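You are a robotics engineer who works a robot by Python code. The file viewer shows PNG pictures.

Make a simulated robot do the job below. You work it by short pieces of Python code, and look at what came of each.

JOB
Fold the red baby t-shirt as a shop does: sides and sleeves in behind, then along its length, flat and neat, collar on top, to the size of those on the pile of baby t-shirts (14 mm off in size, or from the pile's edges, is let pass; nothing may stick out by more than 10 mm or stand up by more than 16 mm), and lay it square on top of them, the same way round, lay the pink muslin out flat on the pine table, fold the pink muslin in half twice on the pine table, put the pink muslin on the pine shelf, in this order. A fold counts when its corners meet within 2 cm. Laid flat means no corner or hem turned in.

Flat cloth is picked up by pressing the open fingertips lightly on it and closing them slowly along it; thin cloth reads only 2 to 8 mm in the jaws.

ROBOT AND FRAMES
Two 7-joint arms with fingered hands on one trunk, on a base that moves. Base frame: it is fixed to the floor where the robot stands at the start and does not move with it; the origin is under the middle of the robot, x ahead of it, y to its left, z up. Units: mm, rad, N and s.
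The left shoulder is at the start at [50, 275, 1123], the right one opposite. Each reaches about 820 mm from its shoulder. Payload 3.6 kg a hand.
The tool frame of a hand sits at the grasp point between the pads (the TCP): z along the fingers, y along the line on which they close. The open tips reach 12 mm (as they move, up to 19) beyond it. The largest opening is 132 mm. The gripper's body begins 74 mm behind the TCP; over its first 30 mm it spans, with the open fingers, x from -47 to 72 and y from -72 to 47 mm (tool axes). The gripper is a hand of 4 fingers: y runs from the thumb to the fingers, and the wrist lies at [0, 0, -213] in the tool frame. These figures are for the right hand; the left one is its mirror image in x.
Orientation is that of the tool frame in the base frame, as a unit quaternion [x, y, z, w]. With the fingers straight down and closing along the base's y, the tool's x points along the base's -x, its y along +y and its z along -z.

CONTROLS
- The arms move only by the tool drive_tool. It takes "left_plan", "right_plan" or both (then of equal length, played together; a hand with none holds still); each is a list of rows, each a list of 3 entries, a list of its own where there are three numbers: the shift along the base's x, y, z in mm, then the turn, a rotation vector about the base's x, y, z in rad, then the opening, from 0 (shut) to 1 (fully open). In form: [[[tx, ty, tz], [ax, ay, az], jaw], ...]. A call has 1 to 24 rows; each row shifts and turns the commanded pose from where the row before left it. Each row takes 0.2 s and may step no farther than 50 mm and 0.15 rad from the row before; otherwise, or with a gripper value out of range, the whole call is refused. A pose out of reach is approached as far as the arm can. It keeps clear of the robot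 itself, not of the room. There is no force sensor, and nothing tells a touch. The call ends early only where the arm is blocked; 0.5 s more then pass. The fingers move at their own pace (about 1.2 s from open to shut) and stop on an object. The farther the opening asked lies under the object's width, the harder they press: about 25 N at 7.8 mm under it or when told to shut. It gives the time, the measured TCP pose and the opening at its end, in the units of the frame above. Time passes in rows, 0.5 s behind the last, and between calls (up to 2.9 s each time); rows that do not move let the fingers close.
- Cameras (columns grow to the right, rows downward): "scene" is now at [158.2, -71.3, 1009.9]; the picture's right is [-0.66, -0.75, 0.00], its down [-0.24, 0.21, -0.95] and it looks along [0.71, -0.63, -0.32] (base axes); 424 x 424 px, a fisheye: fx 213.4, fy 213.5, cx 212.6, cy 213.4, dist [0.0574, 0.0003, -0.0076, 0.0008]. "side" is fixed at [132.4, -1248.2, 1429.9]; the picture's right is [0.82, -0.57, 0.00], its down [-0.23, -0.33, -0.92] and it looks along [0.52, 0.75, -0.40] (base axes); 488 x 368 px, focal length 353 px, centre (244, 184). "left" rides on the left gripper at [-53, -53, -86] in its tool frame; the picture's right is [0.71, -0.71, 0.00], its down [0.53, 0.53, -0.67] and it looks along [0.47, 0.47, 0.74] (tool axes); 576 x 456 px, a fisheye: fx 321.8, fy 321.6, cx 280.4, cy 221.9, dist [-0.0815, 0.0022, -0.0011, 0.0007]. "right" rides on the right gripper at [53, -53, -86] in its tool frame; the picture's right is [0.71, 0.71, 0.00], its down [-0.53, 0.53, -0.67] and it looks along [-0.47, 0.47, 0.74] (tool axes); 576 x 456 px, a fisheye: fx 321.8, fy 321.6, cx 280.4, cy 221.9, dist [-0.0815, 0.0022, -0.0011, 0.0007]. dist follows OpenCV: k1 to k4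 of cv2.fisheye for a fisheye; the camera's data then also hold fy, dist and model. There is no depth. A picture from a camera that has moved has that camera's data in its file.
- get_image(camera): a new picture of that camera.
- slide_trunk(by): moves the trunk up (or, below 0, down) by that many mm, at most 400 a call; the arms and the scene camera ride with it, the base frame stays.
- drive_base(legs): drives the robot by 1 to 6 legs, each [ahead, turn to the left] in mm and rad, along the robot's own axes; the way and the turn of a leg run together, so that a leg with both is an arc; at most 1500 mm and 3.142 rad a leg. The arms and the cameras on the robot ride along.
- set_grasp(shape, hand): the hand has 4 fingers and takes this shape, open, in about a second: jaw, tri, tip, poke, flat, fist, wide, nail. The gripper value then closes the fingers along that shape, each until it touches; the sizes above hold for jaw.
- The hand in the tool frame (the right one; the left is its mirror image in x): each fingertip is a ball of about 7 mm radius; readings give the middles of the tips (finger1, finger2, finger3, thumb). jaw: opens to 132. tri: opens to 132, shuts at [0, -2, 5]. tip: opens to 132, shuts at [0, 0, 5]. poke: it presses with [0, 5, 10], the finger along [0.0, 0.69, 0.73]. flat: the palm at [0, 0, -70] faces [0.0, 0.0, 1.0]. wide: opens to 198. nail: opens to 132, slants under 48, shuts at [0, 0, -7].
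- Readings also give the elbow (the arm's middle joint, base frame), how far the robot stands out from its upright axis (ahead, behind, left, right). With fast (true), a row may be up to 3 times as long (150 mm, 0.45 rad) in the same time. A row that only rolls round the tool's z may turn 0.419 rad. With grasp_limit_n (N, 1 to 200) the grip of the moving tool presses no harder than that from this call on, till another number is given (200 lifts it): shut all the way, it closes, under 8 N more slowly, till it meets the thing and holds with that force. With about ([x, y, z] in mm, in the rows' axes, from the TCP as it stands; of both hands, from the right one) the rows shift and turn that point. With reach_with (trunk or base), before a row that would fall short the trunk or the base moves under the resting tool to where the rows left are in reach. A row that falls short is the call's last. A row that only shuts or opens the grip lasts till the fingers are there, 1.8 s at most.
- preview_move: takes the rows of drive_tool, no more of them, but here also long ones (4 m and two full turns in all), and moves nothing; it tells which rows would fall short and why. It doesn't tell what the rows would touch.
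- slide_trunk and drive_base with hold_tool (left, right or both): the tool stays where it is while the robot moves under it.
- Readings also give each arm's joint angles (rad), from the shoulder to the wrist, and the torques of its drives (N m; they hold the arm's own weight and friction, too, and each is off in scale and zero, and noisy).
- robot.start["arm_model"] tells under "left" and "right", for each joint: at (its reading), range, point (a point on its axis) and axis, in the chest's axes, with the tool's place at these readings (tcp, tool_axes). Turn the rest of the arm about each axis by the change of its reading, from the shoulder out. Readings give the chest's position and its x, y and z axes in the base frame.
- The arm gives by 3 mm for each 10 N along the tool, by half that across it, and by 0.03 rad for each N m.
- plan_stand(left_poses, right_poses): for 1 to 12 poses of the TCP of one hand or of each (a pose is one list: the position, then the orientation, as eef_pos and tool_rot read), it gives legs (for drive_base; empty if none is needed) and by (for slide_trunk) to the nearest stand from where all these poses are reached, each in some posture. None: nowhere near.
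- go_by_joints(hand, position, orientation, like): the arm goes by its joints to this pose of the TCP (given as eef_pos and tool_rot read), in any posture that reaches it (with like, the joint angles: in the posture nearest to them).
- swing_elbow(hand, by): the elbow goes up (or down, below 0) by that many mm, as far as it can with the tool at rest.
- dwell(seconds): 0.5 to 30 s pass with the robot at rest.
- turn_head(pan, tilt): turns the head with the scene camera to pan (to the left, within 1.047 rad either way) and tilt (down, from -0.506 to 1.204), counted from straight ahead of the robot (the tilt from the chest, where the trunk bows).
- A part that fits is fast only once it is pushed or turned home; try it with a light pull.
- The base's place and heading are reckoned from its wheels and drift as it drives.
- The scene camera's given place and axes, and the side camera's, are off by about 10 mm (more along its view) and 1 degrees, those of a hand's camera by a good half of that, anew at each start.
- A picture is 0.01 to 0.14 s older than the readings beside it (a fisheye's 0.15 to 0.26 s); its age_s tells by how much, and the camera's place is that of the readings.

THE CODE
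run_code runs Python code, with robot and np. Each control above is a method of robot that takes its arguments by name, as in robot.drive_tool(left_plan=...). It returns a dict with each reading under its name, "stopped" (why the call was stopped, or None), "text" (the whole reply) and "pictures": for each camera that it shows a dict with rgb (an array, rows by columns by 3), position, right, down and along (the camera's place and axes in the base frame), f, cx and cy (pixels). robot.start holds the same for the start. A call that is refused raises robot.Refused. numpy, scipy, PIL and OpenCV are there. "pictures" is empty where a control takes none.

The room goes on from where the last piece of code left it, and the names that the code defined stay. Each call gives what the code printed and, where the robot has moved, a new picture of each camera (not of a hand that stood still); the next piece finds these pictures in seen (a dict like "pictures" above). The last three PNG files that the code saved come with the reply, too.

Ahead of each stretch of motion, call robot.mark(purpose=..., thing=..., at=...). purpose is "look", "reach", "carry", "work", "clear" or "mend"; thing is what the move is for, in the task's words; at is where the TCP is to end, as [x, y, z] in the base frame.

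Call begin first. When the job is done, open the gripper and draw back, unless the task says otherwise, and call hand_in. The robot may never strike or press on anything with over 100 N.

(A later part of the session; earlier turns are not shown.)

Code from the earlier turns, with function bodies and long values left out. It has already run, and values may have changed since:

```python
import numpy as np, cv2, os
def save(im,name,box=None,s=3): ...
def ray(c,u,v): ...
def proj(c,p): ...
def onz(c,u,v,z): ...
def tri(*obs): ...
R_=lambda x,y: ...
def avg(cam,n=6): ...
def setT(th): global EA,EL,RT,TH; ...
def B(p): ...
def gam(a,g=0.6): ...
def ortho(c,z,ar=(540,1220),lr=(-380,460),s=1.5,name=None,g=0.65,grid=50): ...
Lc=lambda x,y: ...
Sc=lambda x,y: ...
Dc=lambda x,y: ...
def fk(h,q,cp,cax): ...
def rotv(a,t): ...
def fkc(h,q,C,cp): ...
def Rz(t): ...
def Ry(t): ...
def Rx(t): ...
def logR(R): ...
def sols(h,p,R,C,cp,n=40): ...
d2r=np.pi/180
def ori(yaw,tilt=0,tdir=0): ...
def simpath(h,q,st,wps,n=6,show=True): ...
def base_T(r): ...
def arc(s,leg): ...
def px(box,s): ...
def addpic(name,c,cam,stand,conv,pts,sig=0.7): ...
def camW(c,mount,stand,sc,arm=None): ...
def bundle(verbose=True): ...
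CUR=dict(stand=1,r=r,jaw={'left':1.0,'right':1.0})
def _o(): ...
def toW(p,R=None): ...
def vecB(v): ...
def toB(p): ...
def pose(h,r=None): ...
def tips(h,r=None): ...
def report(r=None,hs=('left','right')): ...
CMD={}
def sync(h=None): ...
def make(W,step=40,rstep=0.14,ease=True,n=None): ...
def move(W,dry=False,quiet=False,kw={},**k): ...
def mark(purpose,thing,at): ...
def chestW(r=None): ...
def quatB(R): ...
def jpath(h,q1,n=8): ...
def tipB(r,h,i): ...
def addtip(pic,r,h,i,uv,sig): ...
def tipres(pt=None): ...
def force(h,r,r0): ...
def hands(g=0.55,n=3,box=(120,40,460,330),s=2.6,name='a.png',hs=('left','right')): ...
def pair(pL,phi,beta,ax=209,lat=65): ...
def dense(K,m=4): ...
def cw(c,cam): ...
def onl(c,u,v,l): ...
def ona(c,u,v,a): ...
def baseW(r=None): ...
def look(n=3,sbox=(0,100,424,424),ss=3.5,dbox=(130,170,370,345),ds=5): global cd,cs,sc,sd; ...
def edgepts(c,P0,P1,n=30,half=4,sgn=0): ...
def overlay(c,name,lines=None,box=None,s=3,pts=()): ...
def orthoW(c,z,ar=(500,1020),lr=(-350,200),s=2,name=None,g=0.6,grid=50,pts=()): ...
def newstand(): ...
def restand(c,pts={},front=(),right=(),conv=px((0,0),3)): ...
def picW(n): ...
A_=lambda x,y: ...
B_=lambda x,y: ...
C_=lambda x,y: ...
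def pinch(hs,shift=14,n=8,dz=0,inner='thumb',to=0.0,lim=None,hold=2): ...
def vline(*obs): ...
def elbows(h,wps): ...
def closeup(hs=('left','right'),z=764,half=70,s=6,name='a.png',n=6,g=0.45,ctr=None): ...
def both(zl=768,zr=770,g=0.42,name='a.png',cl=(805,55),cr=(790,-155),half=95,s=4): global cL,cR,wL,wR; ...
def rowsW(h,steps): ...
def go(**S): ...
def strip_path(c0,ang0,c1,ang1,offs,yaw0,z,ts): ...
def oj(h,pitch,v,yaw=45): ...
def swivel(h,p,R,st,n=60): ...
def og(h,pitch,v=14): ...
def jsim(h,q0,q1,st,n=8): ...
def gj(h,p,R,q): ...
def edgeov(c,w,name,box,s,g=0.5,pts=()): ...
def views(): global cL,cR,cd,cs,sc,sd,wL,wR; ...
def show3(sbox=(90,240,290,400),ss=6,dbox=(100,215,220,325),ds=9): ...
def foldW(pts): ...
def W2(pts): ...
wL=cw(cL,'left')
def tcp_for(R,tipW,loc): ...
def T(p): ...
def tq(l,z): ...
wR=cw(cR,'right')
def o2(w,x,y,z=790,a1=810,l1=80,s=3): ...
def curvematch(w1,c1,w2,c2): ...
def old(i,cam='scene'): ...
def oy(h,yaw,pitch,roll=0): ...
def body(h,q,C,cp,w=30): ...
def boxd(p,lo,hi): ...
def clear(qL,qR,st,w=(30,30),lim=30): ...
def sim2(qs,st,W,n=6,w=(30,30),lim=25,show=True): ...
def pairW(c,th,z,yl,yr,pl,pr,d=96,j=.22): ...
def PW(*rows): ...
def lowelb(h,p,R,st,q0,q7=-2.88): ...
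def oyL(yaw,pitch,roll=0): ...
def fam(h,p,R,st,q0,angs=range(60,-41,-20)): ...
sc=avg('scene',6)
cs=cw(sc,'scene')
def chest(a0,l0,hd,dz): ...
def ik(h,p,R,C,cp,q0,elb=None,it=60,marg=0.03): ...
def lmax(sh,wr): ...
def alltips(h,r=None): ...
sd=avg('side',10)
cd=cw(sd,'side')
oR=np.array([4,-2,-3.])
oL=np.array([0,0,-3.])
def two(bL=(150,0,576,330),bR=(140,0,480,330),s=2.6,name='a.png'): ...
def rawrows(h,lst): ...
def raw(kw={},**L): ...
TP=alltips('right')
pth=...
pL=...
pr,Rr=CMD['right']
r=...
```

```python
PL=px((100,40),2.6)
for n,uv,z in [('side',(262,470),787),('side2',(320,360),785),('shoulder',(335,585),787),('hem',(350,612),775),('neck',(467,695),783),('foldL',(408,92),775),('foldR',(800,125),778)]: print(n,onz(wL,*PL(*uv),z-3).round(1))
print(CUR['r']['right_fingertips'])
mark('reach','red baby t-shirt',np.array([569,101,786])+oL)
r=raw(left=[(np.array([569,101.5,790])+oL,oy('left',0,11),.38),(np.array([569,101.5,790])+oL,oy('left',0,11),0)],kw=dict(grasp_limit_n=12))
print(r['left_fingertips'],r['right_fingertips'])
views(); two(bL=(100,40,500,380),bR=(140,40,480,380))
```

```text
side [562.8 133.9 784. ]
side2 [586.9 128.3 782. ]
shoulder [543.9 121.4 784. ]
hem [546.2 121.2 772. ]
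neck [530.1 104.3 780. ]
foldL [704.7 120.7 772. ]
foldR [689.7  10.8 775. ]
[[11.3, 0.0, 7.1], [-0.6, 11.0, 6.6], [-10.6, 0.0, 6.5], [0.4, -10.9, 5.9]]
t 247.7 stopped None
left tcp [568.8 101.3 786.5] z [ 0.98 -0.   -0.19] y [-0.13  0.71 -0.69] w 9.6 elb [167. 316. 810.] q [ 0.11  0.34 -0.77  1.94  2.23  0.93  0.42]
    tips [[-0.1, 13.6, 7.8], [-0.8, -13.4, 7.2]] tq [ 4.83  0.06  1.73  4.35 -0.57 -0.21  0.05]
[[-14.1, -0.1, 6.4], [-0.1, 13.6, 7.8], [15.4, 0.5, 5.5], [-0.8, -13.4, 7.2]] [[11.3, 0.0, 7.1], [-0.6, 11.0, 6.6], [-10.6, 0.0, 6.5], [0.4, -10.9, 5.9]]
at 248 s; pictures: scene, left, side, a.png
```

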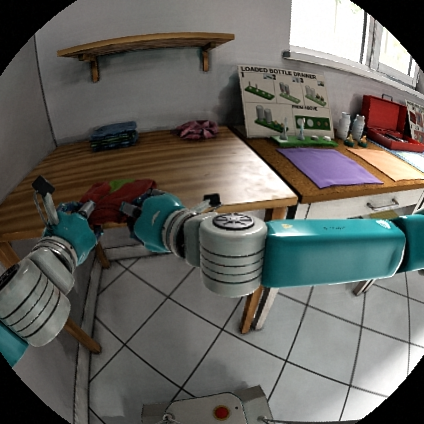

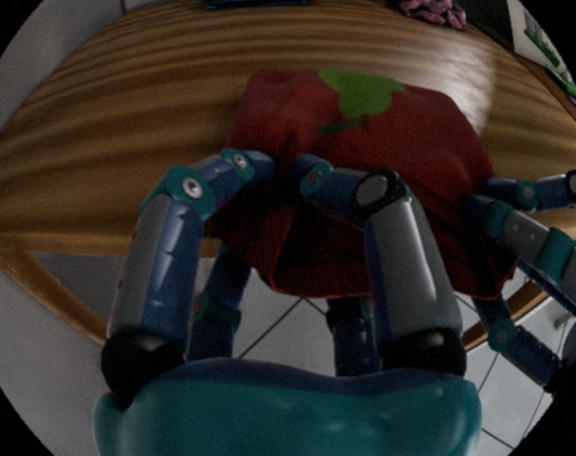

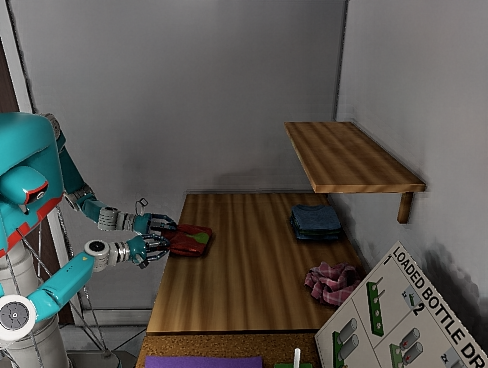

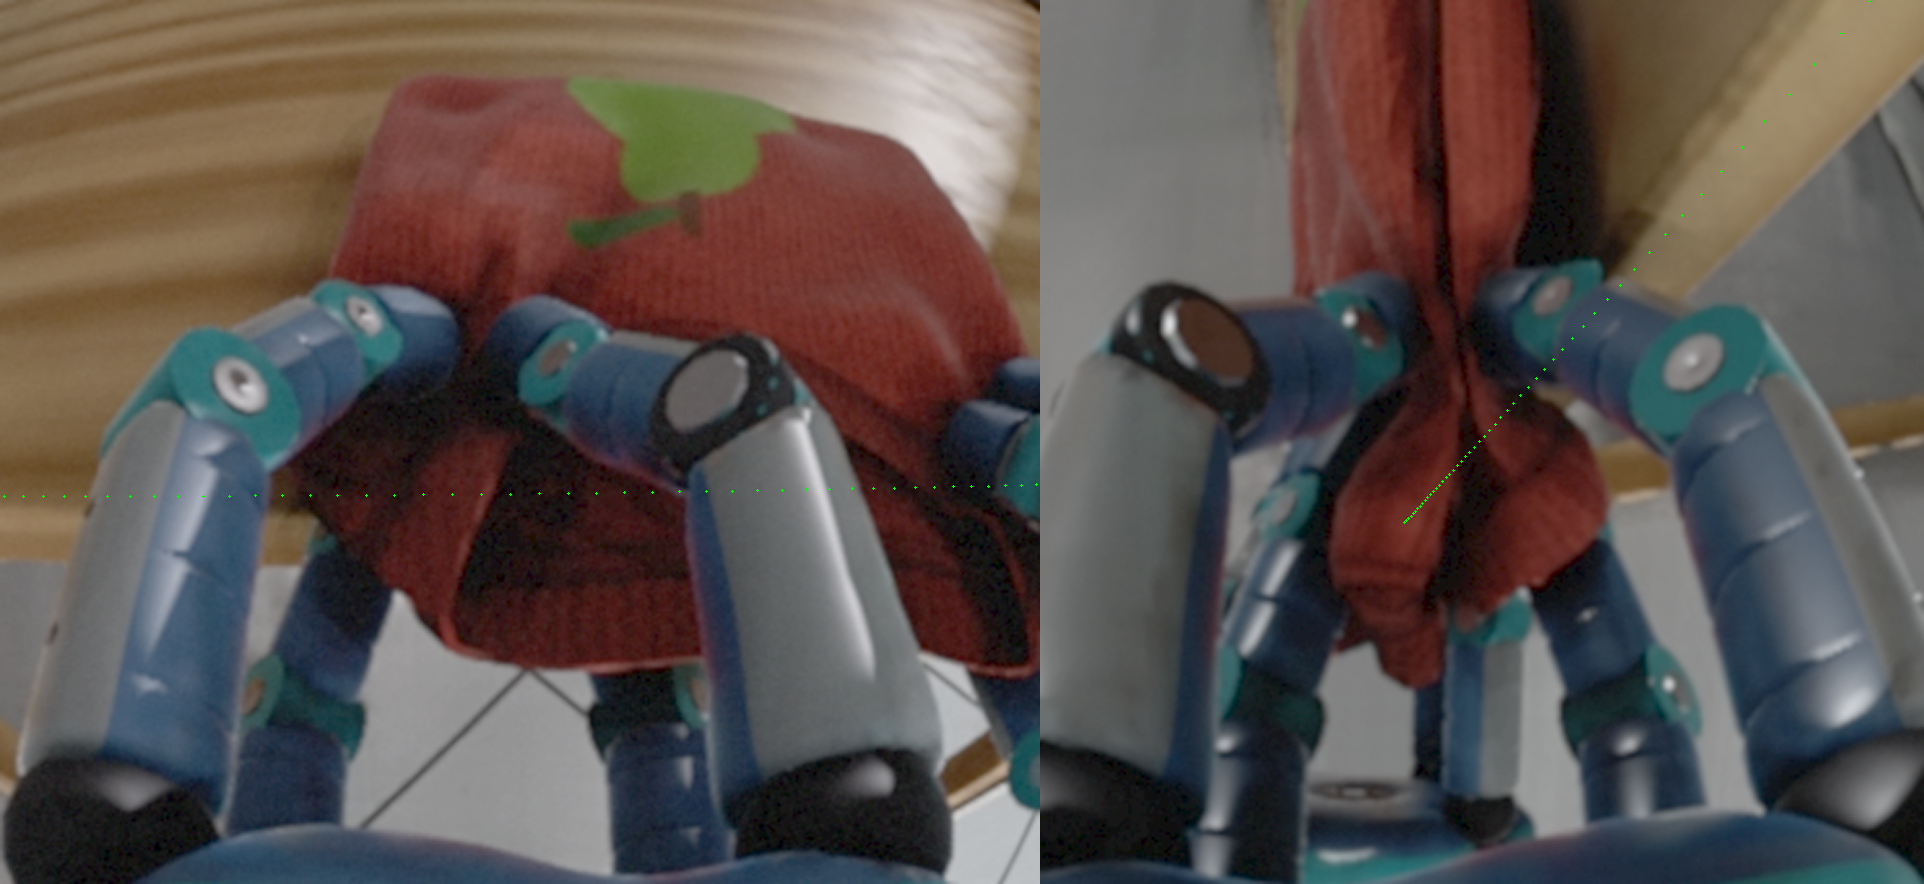

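```python
ST2=(93.8,-48.5,0.008,10); qs={h:np.array(CUR['r'][h+'_joint angles']) for h in('left','right')}
C,cp=chest(*ST2); print([fkc(h,qs[h],C,cp)[0].round() for h in qs],[pose(h)[0].round() for h in qs])
def PW2(*rows,d=89,j=0):
    o=[pairW(*r,d=d,j=j) for r in rows]; return {'left':[x[0] for x in o],'right':[x[1] for x in o]}
for pl in (-10,0,10,20):
    print('pitch',pl)
    W=PW2(((580,50),87,850,0,35,11+(pl-11)/2,18),((598,30),80,915,-5,30,pl,20),((610,-30),50,935,-28,14,pl,20),((625,-80),22,935,-46,0,pl,20),((640,-120),-6,935,-62,-12,pl,20))
    q2=sim2(qs,ST2,{'left':W['left']},n=10,lim=-99)
```

```text
[array([572., 103., 795.]), array([569.,  12., 791.])] [array([569., 101., 786.]), array([566.,   8., 783.])]
pitch -10
l [582.  94. 850.] err 0 elb [179. 310. 811.] wr [367.  94. 852.] [ 0.15  0.31 -0.77  1.96  2.09  0.91  0.47]
      {}
l [606.  74. 915.] err 0 elb [213. 310. 819.] wr [395.  92. 878.] [ 0.26  0.32 -0.75  1.95  2.01  0.81  0.54]
      {}
l [639.   4. 935.] err 0 elb [278. 331. 854.] wr [452. 103. 898.] [ 0.47  0.42 -0.78  1.84  2.26  0.48  0.62]
      {}
l [666. -63. 935.] err 0 elb [319. 296. 870.] wr [519.  89. 898.] [ 0.61  0.32 -0.72  1.56  2.23  0.06  0.74]
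      {}
l [ 684. -125.  935.] err 0 elb [351. 233. 890.] wr [585.  62. 898.] [ 0.75  0.14 -0.58  1.19  2.27 -0.4   0.66]
      {}
pitch 0
l [582.  94. 850.] err 0 elb [186. 311. 812.] wr [368.  94. 871.] [ 0.17  0.32 -0.76  2.01  2.25  0.98  0.35]
      {}
l [606.  74. 915.] err 0 elb [227. 313. 824.] wr [392.  93. 915.] [ 0.3   0.33 -0.73  2.06  2.35  0.95  0.28]
      {}
l [639.   4. 935.] err 0 elb [296. 342. 870.] wr [449. 105. 935.] [ 0.53  0.47 -0.78  1.94  2.72  0.64  0.27]
      {}
l [666. -63. 935.] err 0 elb [359. 334. 924.] wr [517.  91. 935.] [ 0.79  0.51 -0.94  1.66  2.83  0.29  0.42]
      {}
l [ 684. -125.  935.] err 0 elb [399. 287. 959.] wr [583.  65. 935.] [ 0.99  0.4  -1.02  1.31  2.83 -0.12  0.54]
      {}
pitch 10
l [582.  94. 850.] err 0 elb [194. 311. 814.] wr [371.  94. 889.] [ 0.2   0.32 -0.75  2.05  2.39  1.06  0.25]
      {}
l [606.  74. 915.] err 0 elb [246. 309. 831.] wr [395.  92. 952.] [ 0.36  0.33 -0.7   2.13  2.61  1.14  0.1 ]
      {}
l [639.   4. 935.] err 32 elb [ 427.  352. 1119.] wr [452. 104. 972.] [ 1.48  0.77 -1.81  2.01  2.83  1.07  1.28]
      {}
l [666. -63. 935.] err 0 elb [ 435.  329. 1111.] wr [519.  89. 972.] [ 1.47  0.69 -1.75  1.73  2.6   0.6   1.42]
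      {}
l [ 684. -125.  935.] err 0 elb [ 429.  299. 1032.] wr [585.  62. 972.] [ 1.23  0.52 -1.32  1.37  2.09  0.01  1.59]
      {}
pitch 20
l [582.  94. 850.] err 0 elb [205. 310. 817.] wr [375.  94. 907.] [ 0.23  0.32 -0.73  2.09  2.52  1.15  0.16]
      {}
l [606.  74. 915.] err 0 elb [268. 299. 839.] wr [405.  91. 989.] [ 0.43  0.3  -0.64  2.16  2.82  1.34 -0.03]
      {}
l [627. -21. 937.] err 96 elb [214. 107. 838.] wr [ 435.   37. 1012.] [ 0.3  -0.37 -0.32  1.97  2.83  1.1  -0.87]
      {}
l [ 642. -106.  930.] err 161 elb [242. 101. 851.] wr [ 456.  -26. 1000.] [ 0.43 -0.37 -0.4   1.73  2.83  0.98 -0.81]
      {}
l [ 654. -186.  917.] err 233 elb [270.  95. 869.] wr [474. -82. 973.] [ 0.56 -0.37 -0.46  1.45  2.83  0.75 -0.71]
      {}
at 248 s; pictures: none, as the robot has not moved
```

```python
def tipW(c,th,z,yl,yr,pl,pr,d=86.5,j=0,dz=0):
    u=np.r_[np.array([np.cos(th*d2r),np.sin(th*d2r)])*d/2,dz/2]; c=np.r_[np.array(c,float),z]; RL,RR=oy('left',yl,pl),oy('right',yr,pr)
    return (c+u-6*RL[:,2]+oL,RL,j),(c-u-6*RR[:,2]+oR,RR,j)
def TW(*rows,**k):
    o=[tipW(*r,**k) for r in rows]; return {'left':[x[0] for x in o],'right':[x[1] for x in o]}
print(tipW((571,57.6),84.6,786,0,37,11,13,87.7)[0][0],tipW((571,57.6),84.6,786,0,37,11,13,87.7)[1][0])
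W1=TW(((590,54),85,850,0,35,0,14),((612,40),82,918,-4,32,-10,14))
W2_=TW(((622,-20),52,928,-27,16,-12,14),((635,-75),22,928,-46,1,-12,14),((648,-115),-4,928,-62,-10,-6,16),((650,-128),-7,928,-67,-15,16,18))
q1_=sim2(qs,ST2,W1,n=8,w=(10,10)); q2=sim2(q1_,ST2,W2_,n=10,w=(10,10))
for a in fam('left',W2_['left'][-1][0],W2_['left'][-1][1],ST2,q2['left'],angs=(40,20,0,-20)): print(a)
```

```text
[569.24 101.26 784.14] [566.2    8.43 784.35]
l [588.  97. 847.] err 0 elb [181. 311. 811.] wr [373.  97. 847.] [ 0.16  0.32 -0.76  1.94  2.07  0.89  0.5 ]
r [585.   6. 848.] err 0 elb [ 352. -396.  897.] wr [ 414. -114.  901.] [ 0.75  0.4  -1.18  1.84 -0.36 -0.87 -1.11]
      {'Rfing-table': 15}
l [612.  83. 914.] err 0 elb [215. 313. 820.] wr [401.  98. 877.] [ 0.26  0.33 -0.73  1.94  2.02  0.81  0.55]
r [605.  -8. 916.] err 0 elb [ 380. -401.  931.] wr [ 428. -118.  969.] [ 0.87  0.44 -1.11  1.94 -0.19 -1.02 -1.18]
      {}
l [643.  17. 924.] err 0 elb [266. 328. 846.] wr [456. 112. 879.] [ 0.42  0.4  -0.74  1.79  2.07  0.42  0.77]
r [594. -58. 926.] err 0 elb [ 365. -395.  910.] wr [ 393. -115.  979.] [ 0.8   0.4  -1.08  2.06 -0.33 -1.37 -1.16]
      {}
l [671. -55. 924.] err 0 elb [286. 256. 842.] wr [525.  97. 879.] [ 0.49  0.16 -0.49  1.49  1.87 -0.18  0.89]
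r [593. -93. 926.] err 0 elb [ 359. -373.  898.] wr [385. -97. 979.] [ 0.77  0.32 -1.07  2.03 -0.46 -1.63 -1.13]
      {'Lfing-Rfing': 25}
l [ 688. -113.  924.] err 0 elb [346. 234. 885.] wr [588.  76. 902.] [ 0.72  0.13 -0.51  1.21  1.97 -0.46  0.91]
r [ 603. -113.  927.] err 0 elb [ 362. -350.  897.] wr [400. -77. 986.] [ 0.79  0.25 -1.02  1.95 -0.5  -1.78 -1.12]
      {'Lfing-Rfing': 22}
l [ 691. -128.  927.] err 0 elb [416. 278. 987.] wr [610.  62. 986.] [ 1.09  0.4  -0.97  1.25  1.7  -0.4   1.7 ]
r [ 606. -123.  927.] err 0 elb [ 363. -340.  898.] wr [408. -70. 993.] [ 0.8   0.22 -0.99  1.91 -0.5  -1.85 -1.13]
      {'Lfing-Rfing': 25, 'Lhand-Rfing': 23}
(40, array([384., 234., 928.]), array([ 0.9 ,  0.17, -0.53,  1.24,  1.31, -0.72,  1.66]))
(20, array([363., 191., 906.]), array([ 0.83, -0.01, -0.25,  1.24,  1.1 , -0.92,  1.56]))
(0, array([344., 141., 902.]), array([ 0.8 , -0.2 ,  0.04,  1.23,  0.89, -1.1 ,  1.42]))
(-20, array([332.,  99., 914.]), array([ 0.84, -0.37,  0.31,  1.24,  0.7 , -1.23,  1.28]))
at 248 s; pictures: none, as the robot has not moved
```

```python
mark('carry','red baby t-shirt',W1['left'][-1][0])
r=move(W1,step=20,rstep=.08)
print(r['left_fingertips'],r['right_fingertips'])
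views(); views(); two(bL=(60,0,520,400),bR=(100,0,520,400),s=2.2); edgeov(sd,cd,'c.png',(115,170,235,280),9,0.55); edgeov(sc,cs,'b.png',(15,100,215,270),6.5,0.55)
```

```text
t 250.7 stopped None
left tcp [612.4  83.2 913.9] z [ 0.98 -0.07  0.18] y [ 0.17  0.7  -0.69] w 3.3 elb [218. 314. 821.] q [ 0.27  0.34 -0.73  1.96  2.02  0.82  0.55]
    tips [[0.8, 10.6, 6.9], [0.4, -9.4, 5.9]] tq [ 6.86  0.37  2.54  3.96 -0.59 -0.14  0.1 ]
right tcp [605.5  -7.8 916.7] z [ 0.82  0.51 -0.24] y [-0.52  0.51 -0.68] w 2.7 elb [ 383. -400.  932.] q [ 0.89  0.44 -1.11  1.94 -0.19 -1.03 -1.17]
    tips [[-0.6, 11.0, 6.6], [0.4, -10.9, 5.9]] tq [11.39  1.7   6.12  2.37 -0.54  0.4  -0.05]
[[-11.8, 0.0, 5.7], [0.8, 10.6, 6.9], [12.6, 0.0, 5.6], [0.4, -9.4, 5.9]] [[11.3, 0.0, 7.1], [-0.6, 11.0, 6.6], [-10.6, 0.0, 6.5], [0.4, -10.9, 5.9]]
at 257 s; pictures: scene, right, left, side, a.png, c.png, b.png
```

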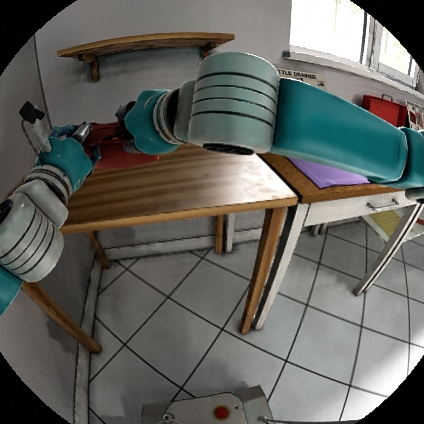

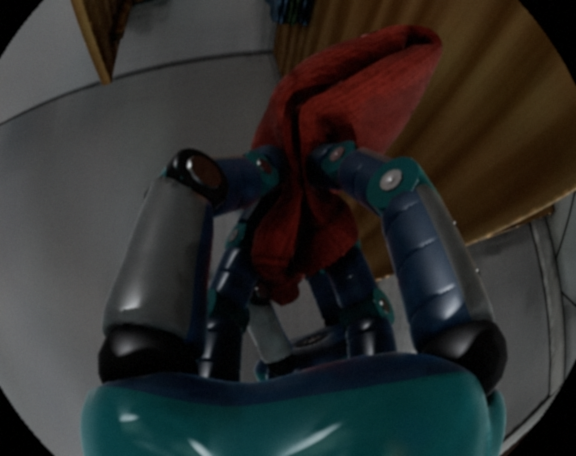

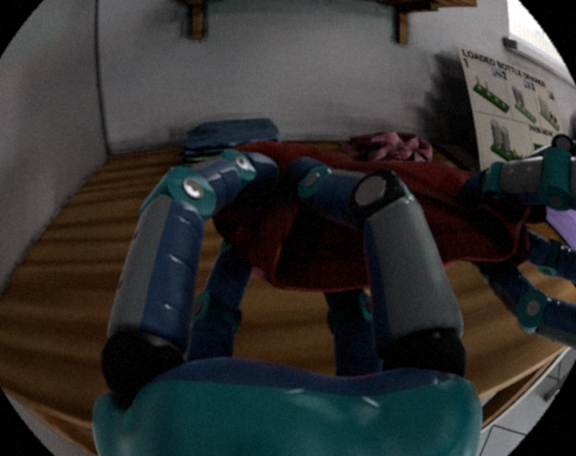

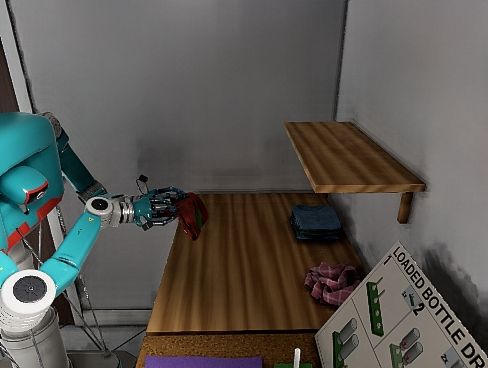

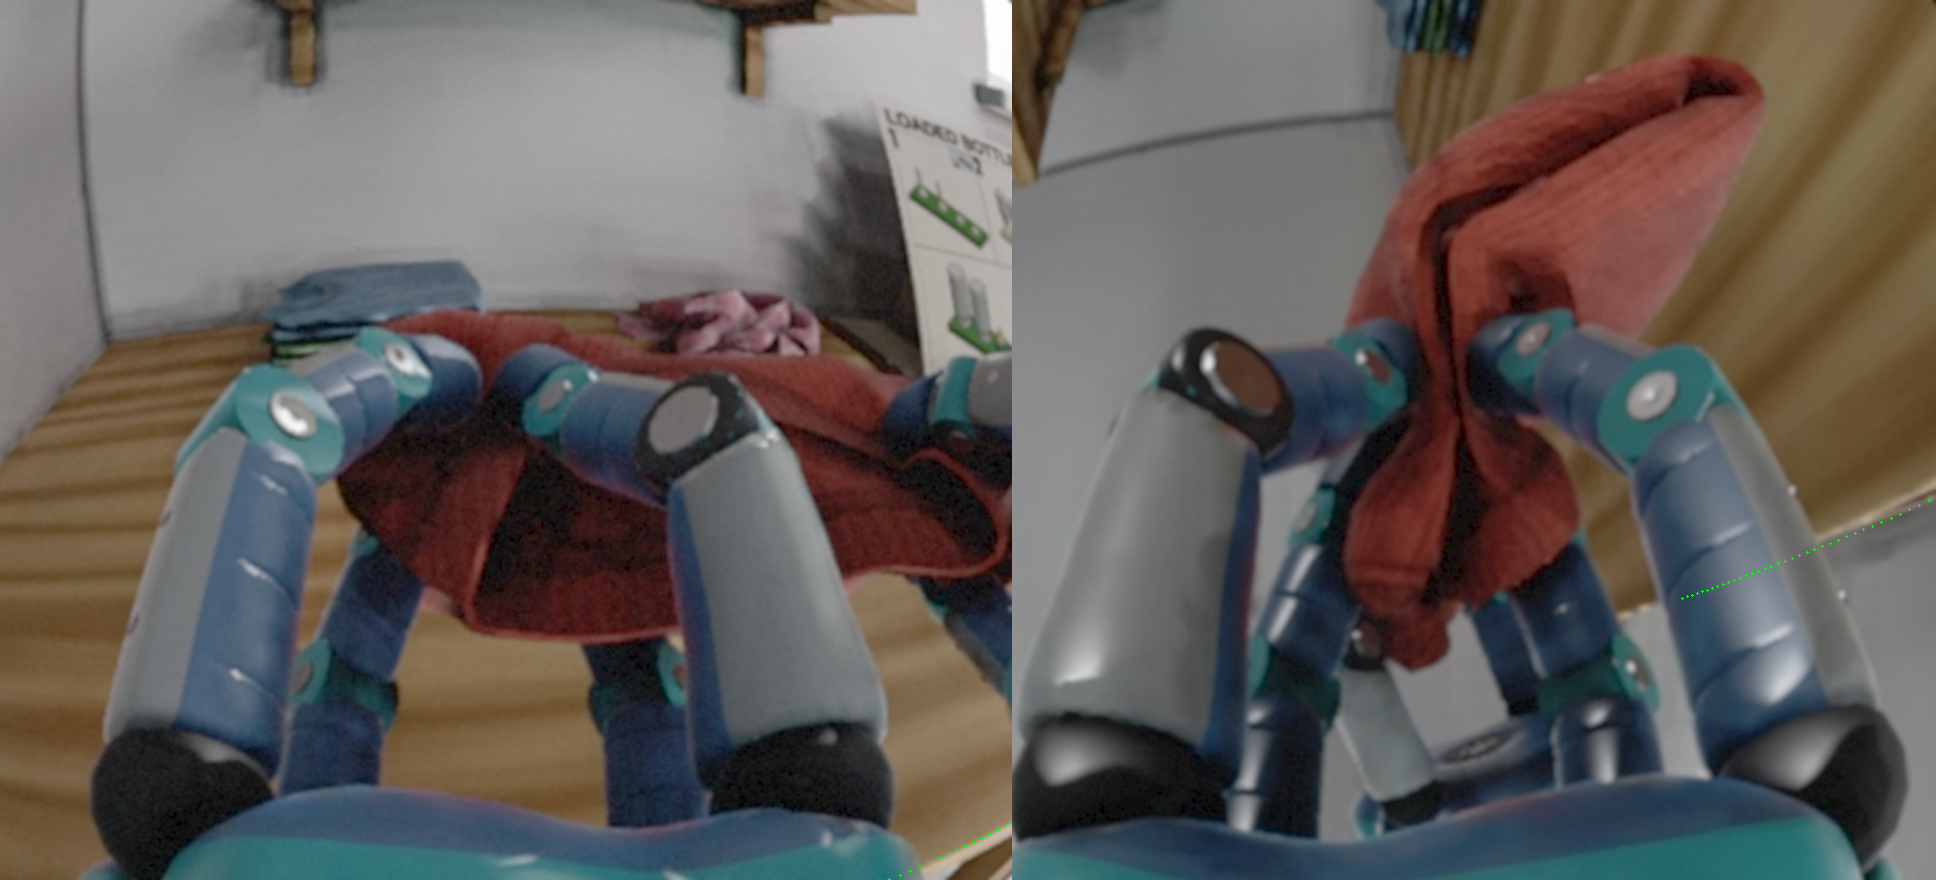

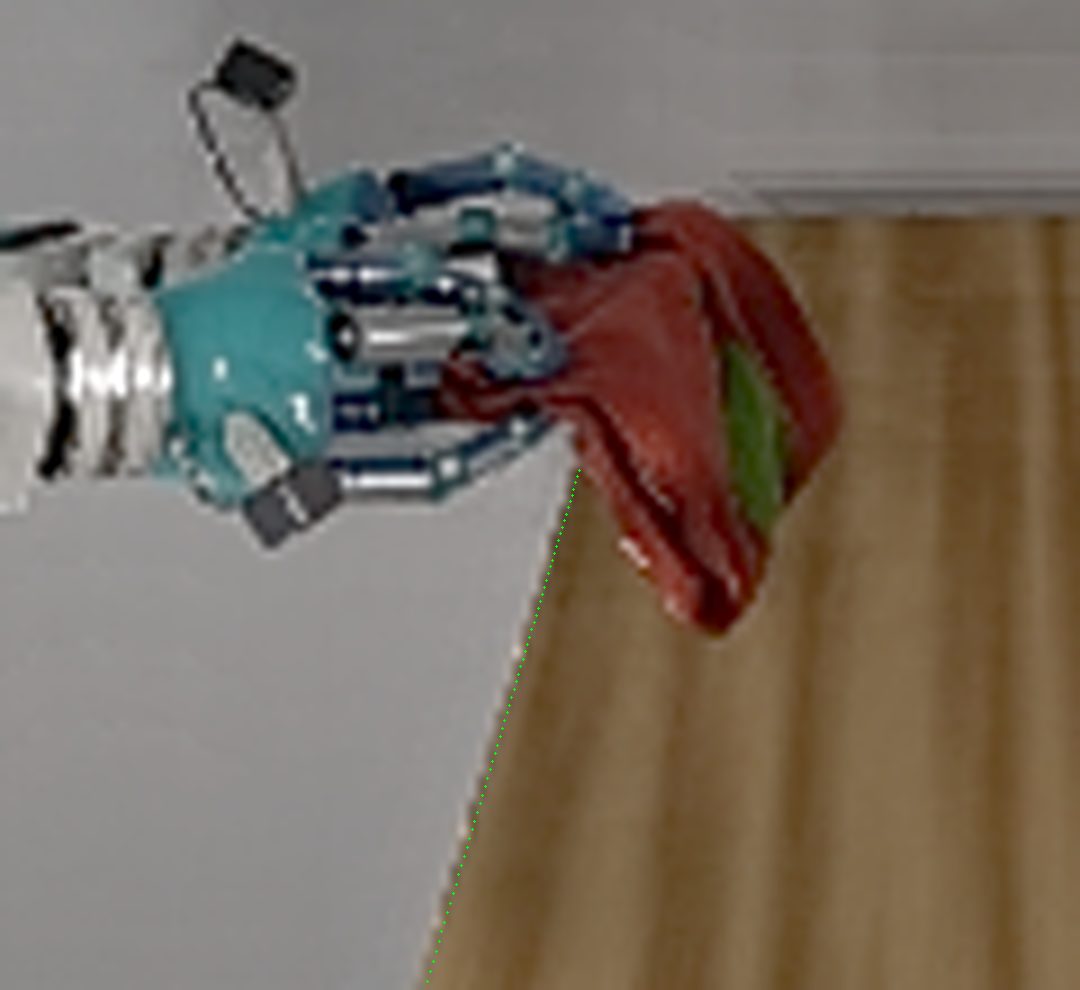

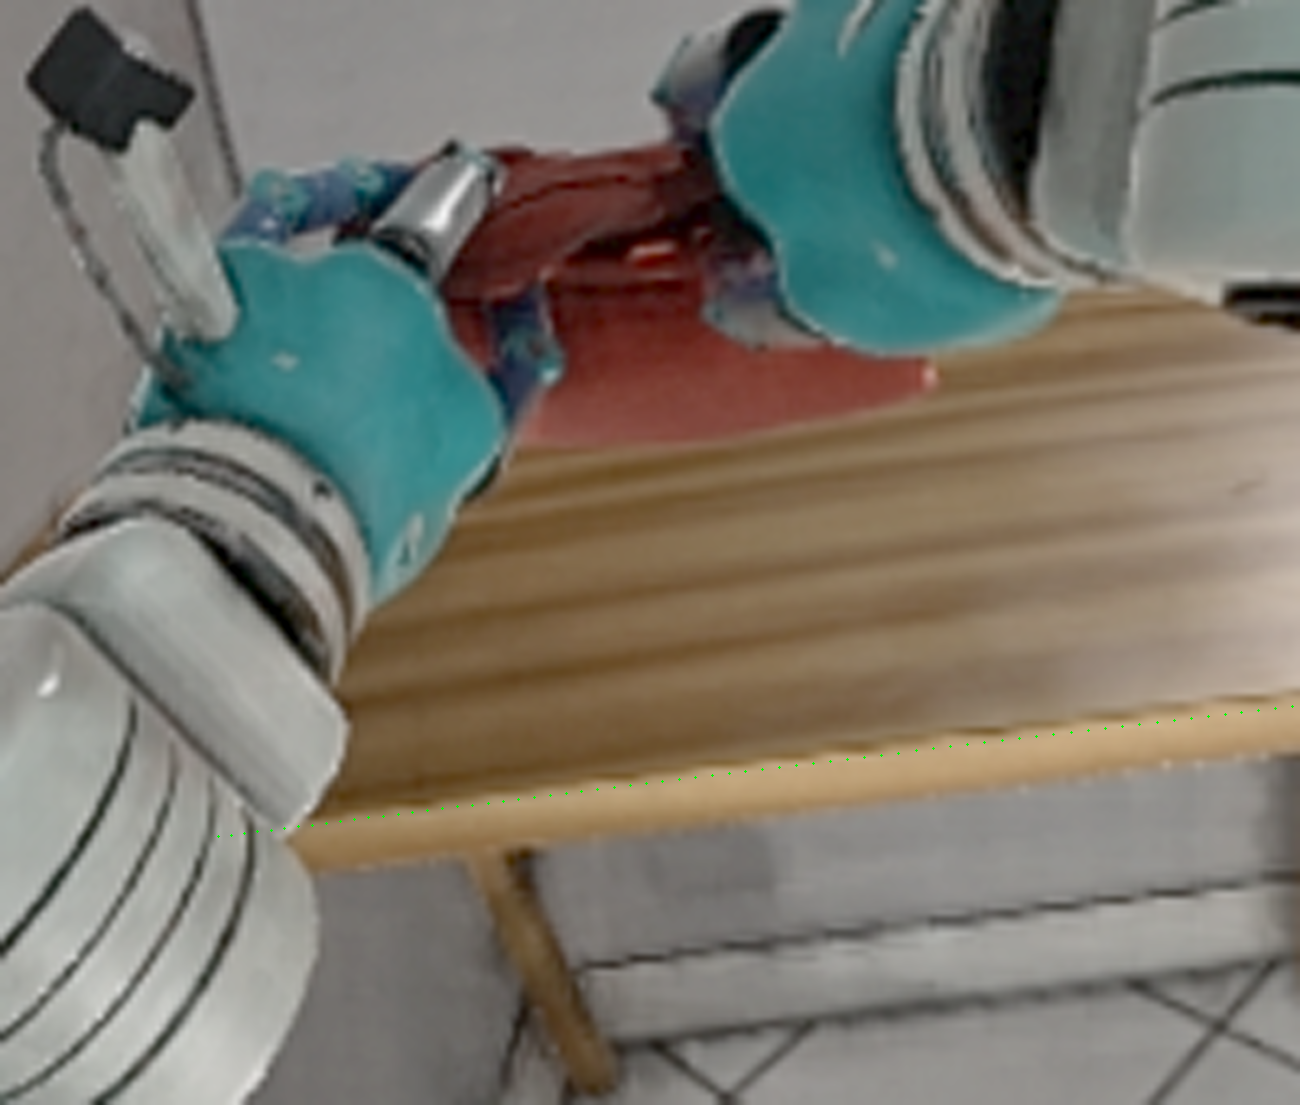

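```python
W2_=TW(((622,-20),52,930,-27,16,-12,14),((635,-75),22,932,-46,1,-12,14),((646,-108),-3,934,-61,-9,-6,16),((648,-115),-7,935,-66,-14,12,17))
mark('carry','red baby t-shirt',W2_['left'][-1][0])
r=move(W2_,step=28,rstep=.085)
print(r['left_fingertips'],r['right_fingertips'],r['stands out'])
views(); views(); two(bL=(60,0,520,400),bR=(100,0,520,400),s=2.2); edgeov(sd,cd,'c.png',(115,170,265,310),7,0.55); edgeov(sc,cs,'b.png',(115,70,315,240),6.5,0.55)
```

```text
t 261.2 stopped None
left tcp [ 688.2 -114.8  931.9] z [ 0.4  -0.89 -0.2 ] y [ 0.59  0.42 -0.69] w 3.3 elb [420. 299. 996.] q [ 1.11  0.48 -1.07  1.33  1.9  -0.25  1.58]
    tips [[0.8, 10.6, 6.9], [0.4, -9.4, 5.9]] tq [14.32  2.51  5.59  0.94  0.1   0.76 -0.01]
right tcp [ 604.  -111.1  932.6] z [ 0.93 -0.23 -0.29] y [-0.03  0.74 -0.68] w 2.4 elb [ 369. -332.  902.] q [ 0.84  0.2  -1.01  1.9  -0.51 -1.86 -1.13]
    tips [[0.4, 9.8, 6.5], [0.4, -10.9, 5.9]] tq [10.99 -1.87  4.58  3.52 -0.24  0.44 -0.03]
[[-11.8, 0.0, 5.7], [0.8, 10.6, 6.9], [11.2, -0.1, 6.1], [0.4, -9.4, 5.9]] [[11.3, 0.0, 7.1], [0.4, 9.8, 6.5], [-10.6, 0.0, 6.5], [0.4, -10.9, 5.9]] [620.0, 260.0, 420.0, 360.0]
at 262 s; pictures: scene, right, left, side, a.png, c.png, b.png
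```

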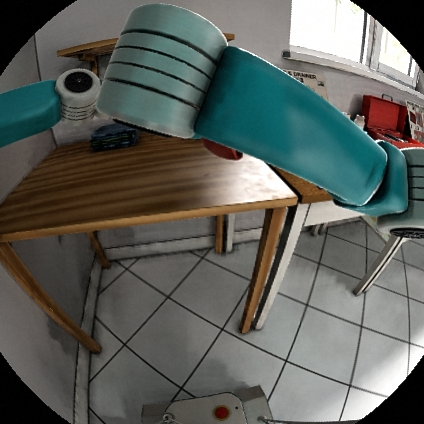

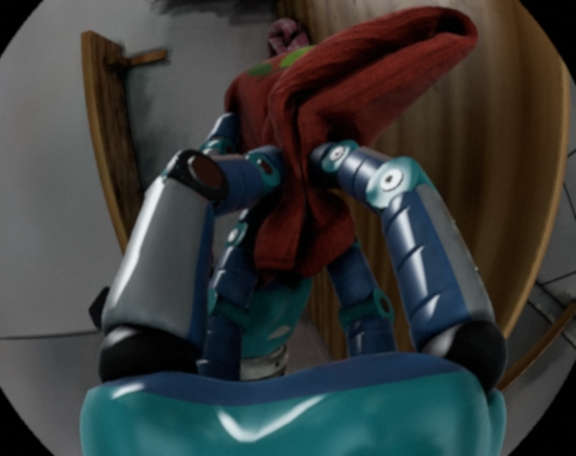

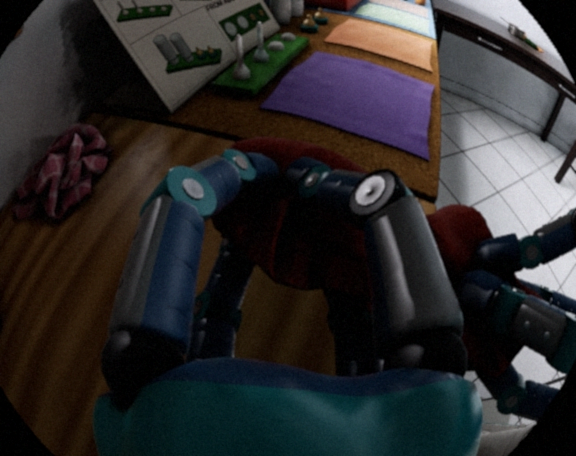

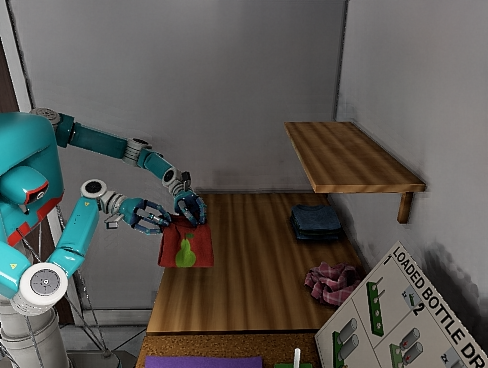

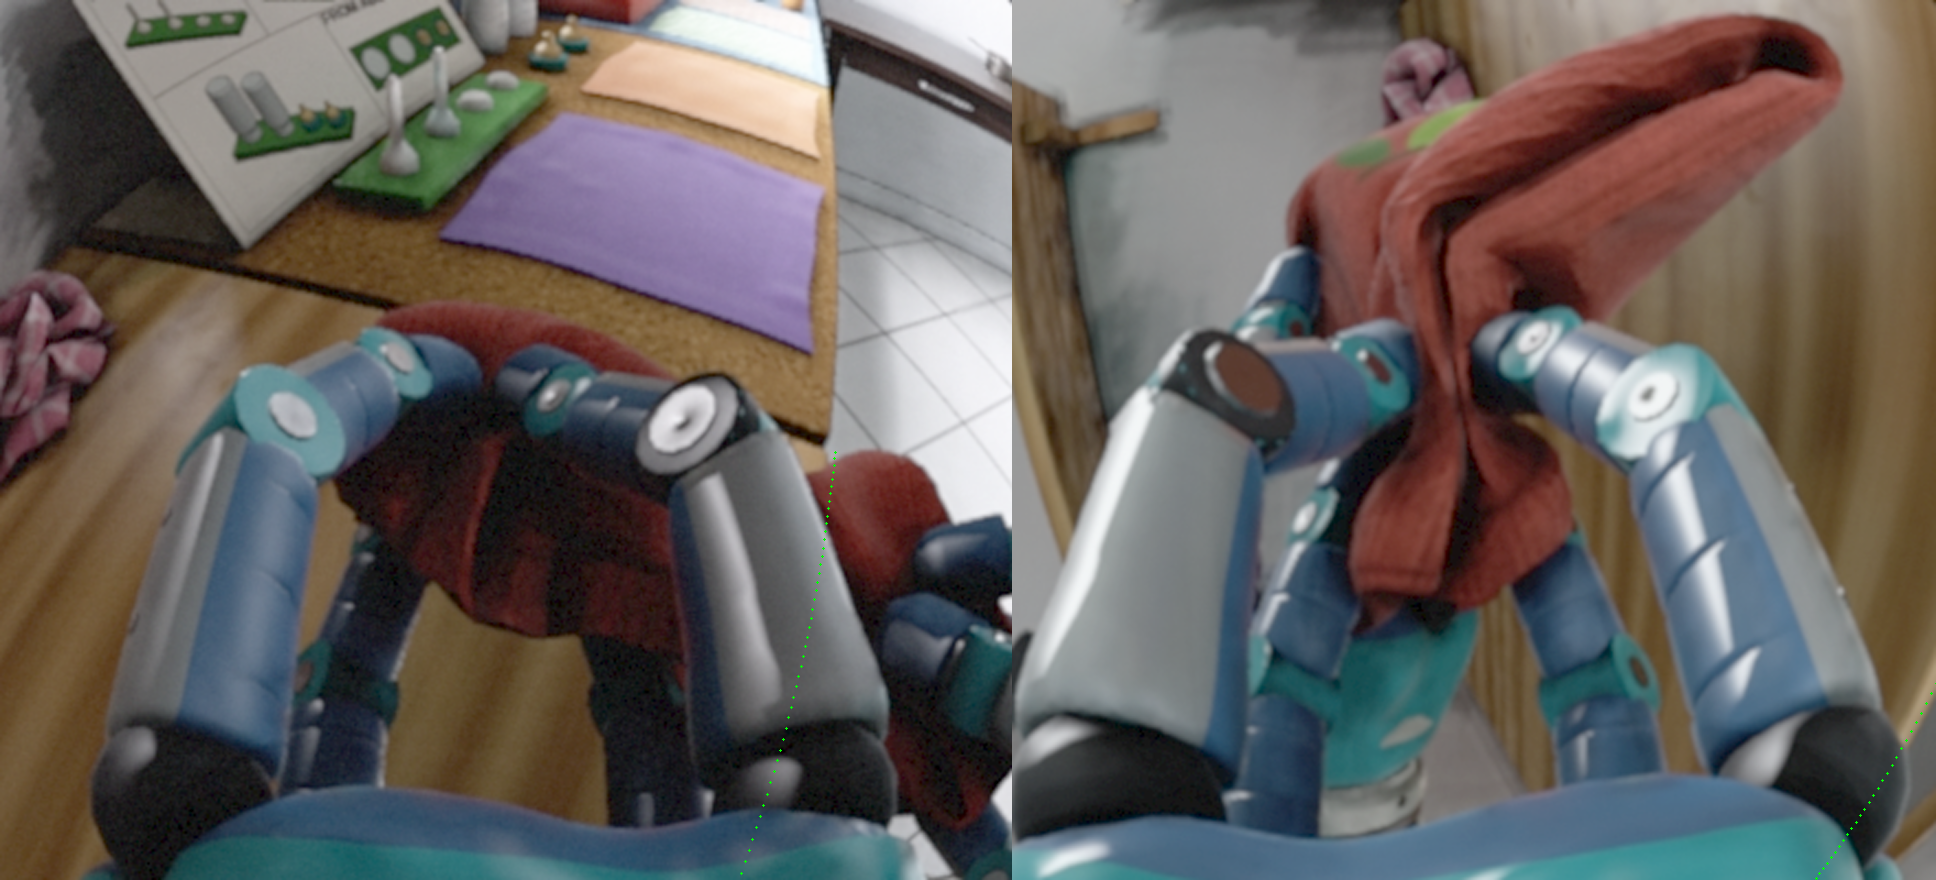

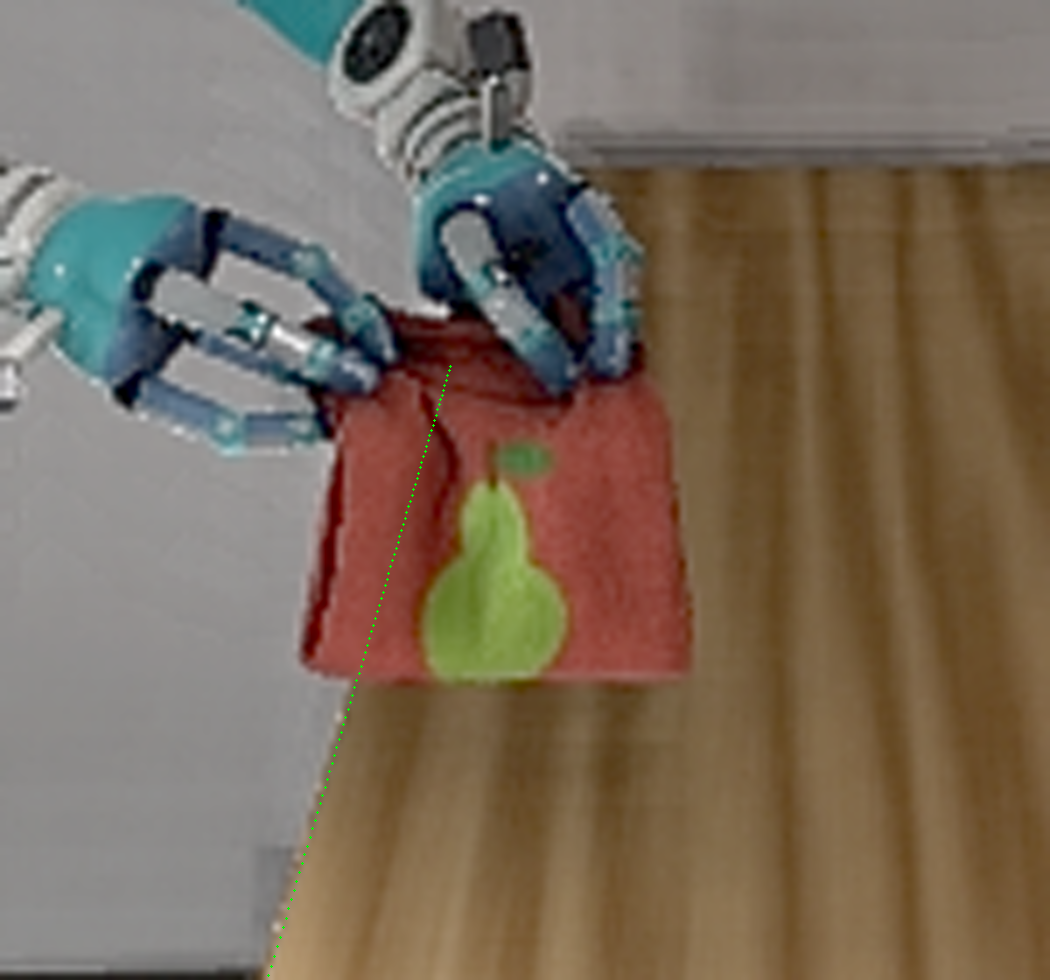

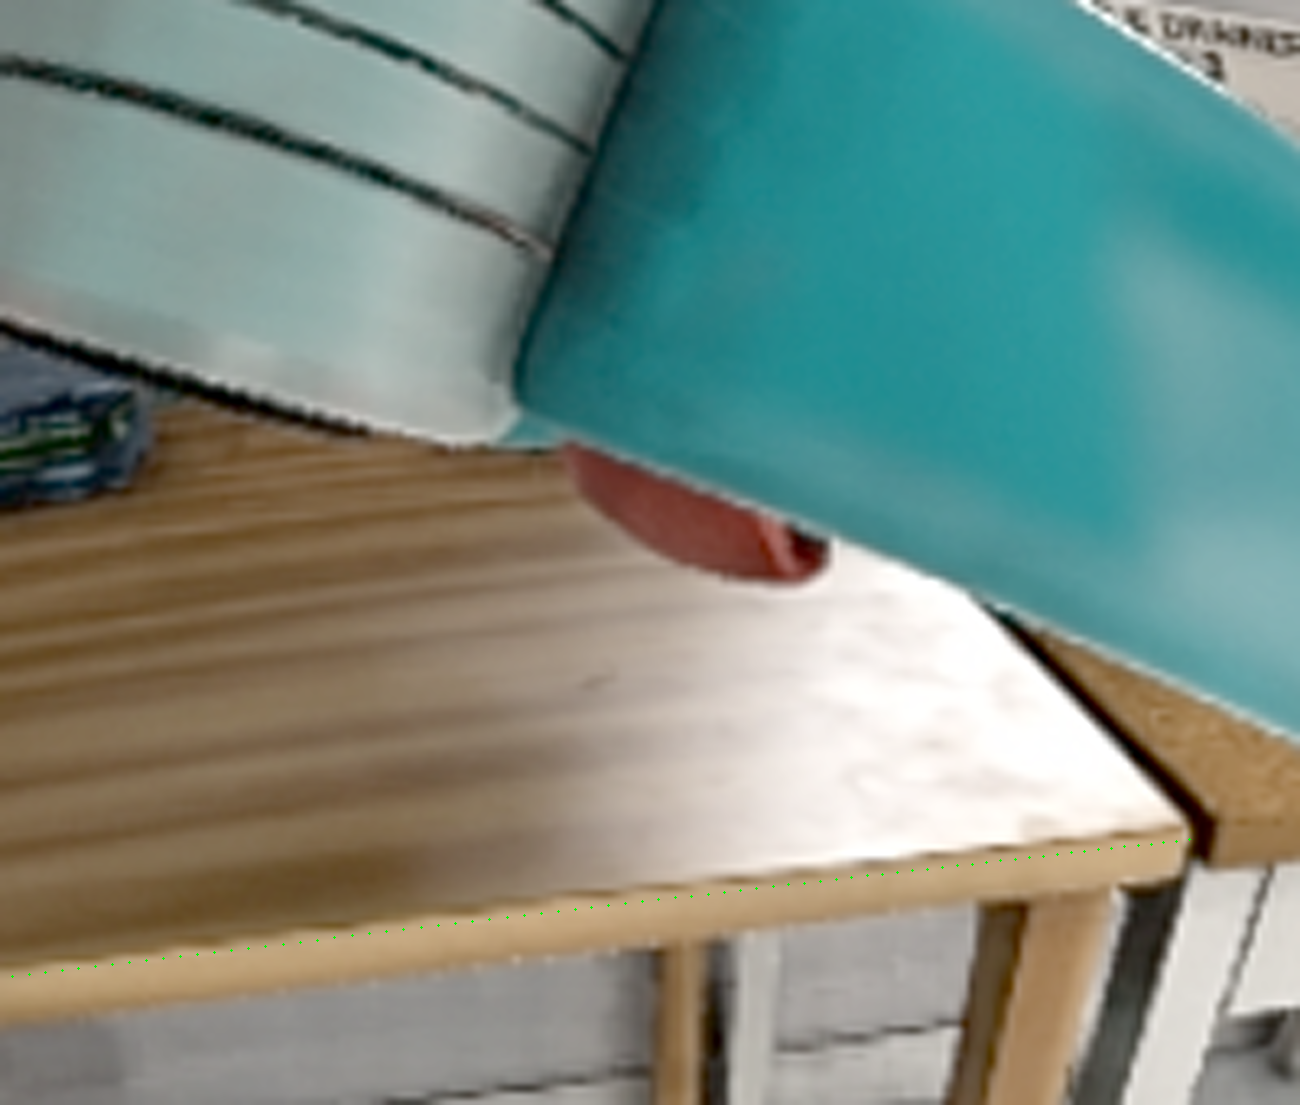

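```python
r=robot.swing_elbow(hand='left',by=-90); CUR['r']=r; report(r); print(r['stands out'])
views(); views()
D=px((115,170),7); PR=px((100,0),2.2); S=px((115,70),6.5)
print('near fold corner',tri((cd,*D(312,672)),(wR,*PR(1838-1012,70)),(cs,*S(815,572))))
print('far',onl(cd,*D(690,676),-200), onl(cd,*D(690,676),-180))
edgeov(sd,cd,'c.png',(115,170,265,310),7,0.55)
def drive_sim(st,legs,n=6):
    a,l,h=st[:3]; out=[]
    for d,t in legs:
        for k in range(n):
            a+=d/n*np.cos(h+t/n/2); l+=d/n*np.sin(h+t/n/2); h+=t/n; out.append((a,l,h,st[3]))
    return out
legs=[[95,.46],[160,-.335],[135,0]]
qs={h:np.array(r[h+'_joint angles']) for h in('left','right')}
for st in drive_sim((93.8,-48.5,.008,10),legs,3):
    C,cp=chest(*st); cor=[np.array(st[:2])+Rz(st[2])[:2,:2]@np.array(c) for c in ([250,225],[250,-225],[-260,225])]
    print(np.round(st,2),[fkc(h,qs[h],C,cp)[0].round() for h in qs],np.round(cor).tolist(),clear(qs['left'],qs['right'],np.array(st),(5,5),22))
```

```text
t 263.0 stopped None
left tcp [ 688.5 -113.9  931.8] z [ 0.4  -0.89 -0.21] y [ 0.59  0.42 -0.69] w 3.3 elb [375. 243. 912.] q [ 0.84  0.19 -0.49  1.32  1.33 -0.69  1.62]
    tips [[0.8, 10.6, 6.9], [0.4, -9.4, 5.9]] tq [13.48  0.92  3.04  3.88  0.22  0.77  0.11]
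right tcp [ 604.5 -110.7  933.4] z [ 0.93 -0.23 -0.29] y [-0.03  0.74 -0.68] w 2.4 elb [ 369. -332.  902.] q [ 0.84  0.2  -1.01  1.9  -0.51 -1.86 -1.13]
    tips [[0.2, 10.6, 5.9], [0.4, -10.9, 5.9]] tq [10.43 -1.63  4.71  3.05 -0.45  0.45 -0.06]
[620.0, 260.0, 360.0, 360.0]
near fold corner (array([ 591.03, -182.43,  852.11]), [3.7, 4.8, 1.8])
far [ 730.28 -200.    858.19] [ 728.56 -180.    843.17]
[125.35 -45.82   0.16  10.  ] [array([722., -18., 942.]), array([640., -28., 942.])] [[336.0, 216.0], [408.0, -228.0], [-167.0, 134.0]] {}
[156.13 -38.36   0.31  10.  ] [array([742.,  80., 942.]), array([662.,  58., 942.])] [[324.0, 253.0], [463.0, -175.0], [-161.0, 95.0]] {}
[185.4  -26.28   0.47  10.  ] [array([746., 180., 942.]), array([671., 146., 942.])] [[307.0, 287.0], [510.0, -114.0], [-148.0, 57.0]] {}
[234.27  -4.91   0.36  10.  ] [array([815., 138., 942.]), array([736., 112., 942.])] [[390.0, 293.0], [547.0, -129.0], [-88.0, 115.0]] {}
[285.21  10.87   0.24  10.  ] [array([878.,  88., 942.]), array([797.,  72., 942.])] [[473.0, 290.0], [582.0, -147.0], [-22.0, 166.0]] {}
[337.6   20.88   0.13  10.  ] [array([935.,  31., 942.]), array([853.,  24., 942.])] [[556.0, 277.0], [615.0, -169.0], [50.0, 209.0]] {}
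[382.2   26.85   0.13  10.  ] [array([980.,  37., 942.]), array([897.,  30., 942.])] [[600.0, 283.0], [660.0, -163.0], [95.0, 215.0]] {}
[426.8   32.82   0.13  10.  ] [array([1024.,   43.,  942.]), array([942.,  36., 942.])] [[645.0, 289.0], [704.0, -157.0], [139.0, 221.0]] {}
[471.4   38.79   0.13  10.  ] [array([1069.,   49.,  942.]), array([987.,  42., 942.])] [[689.0, 295.0], [749.0, -151.0], [184.0, 227.0]] {}
at 264 s; pictures: scene, side, c.png
```

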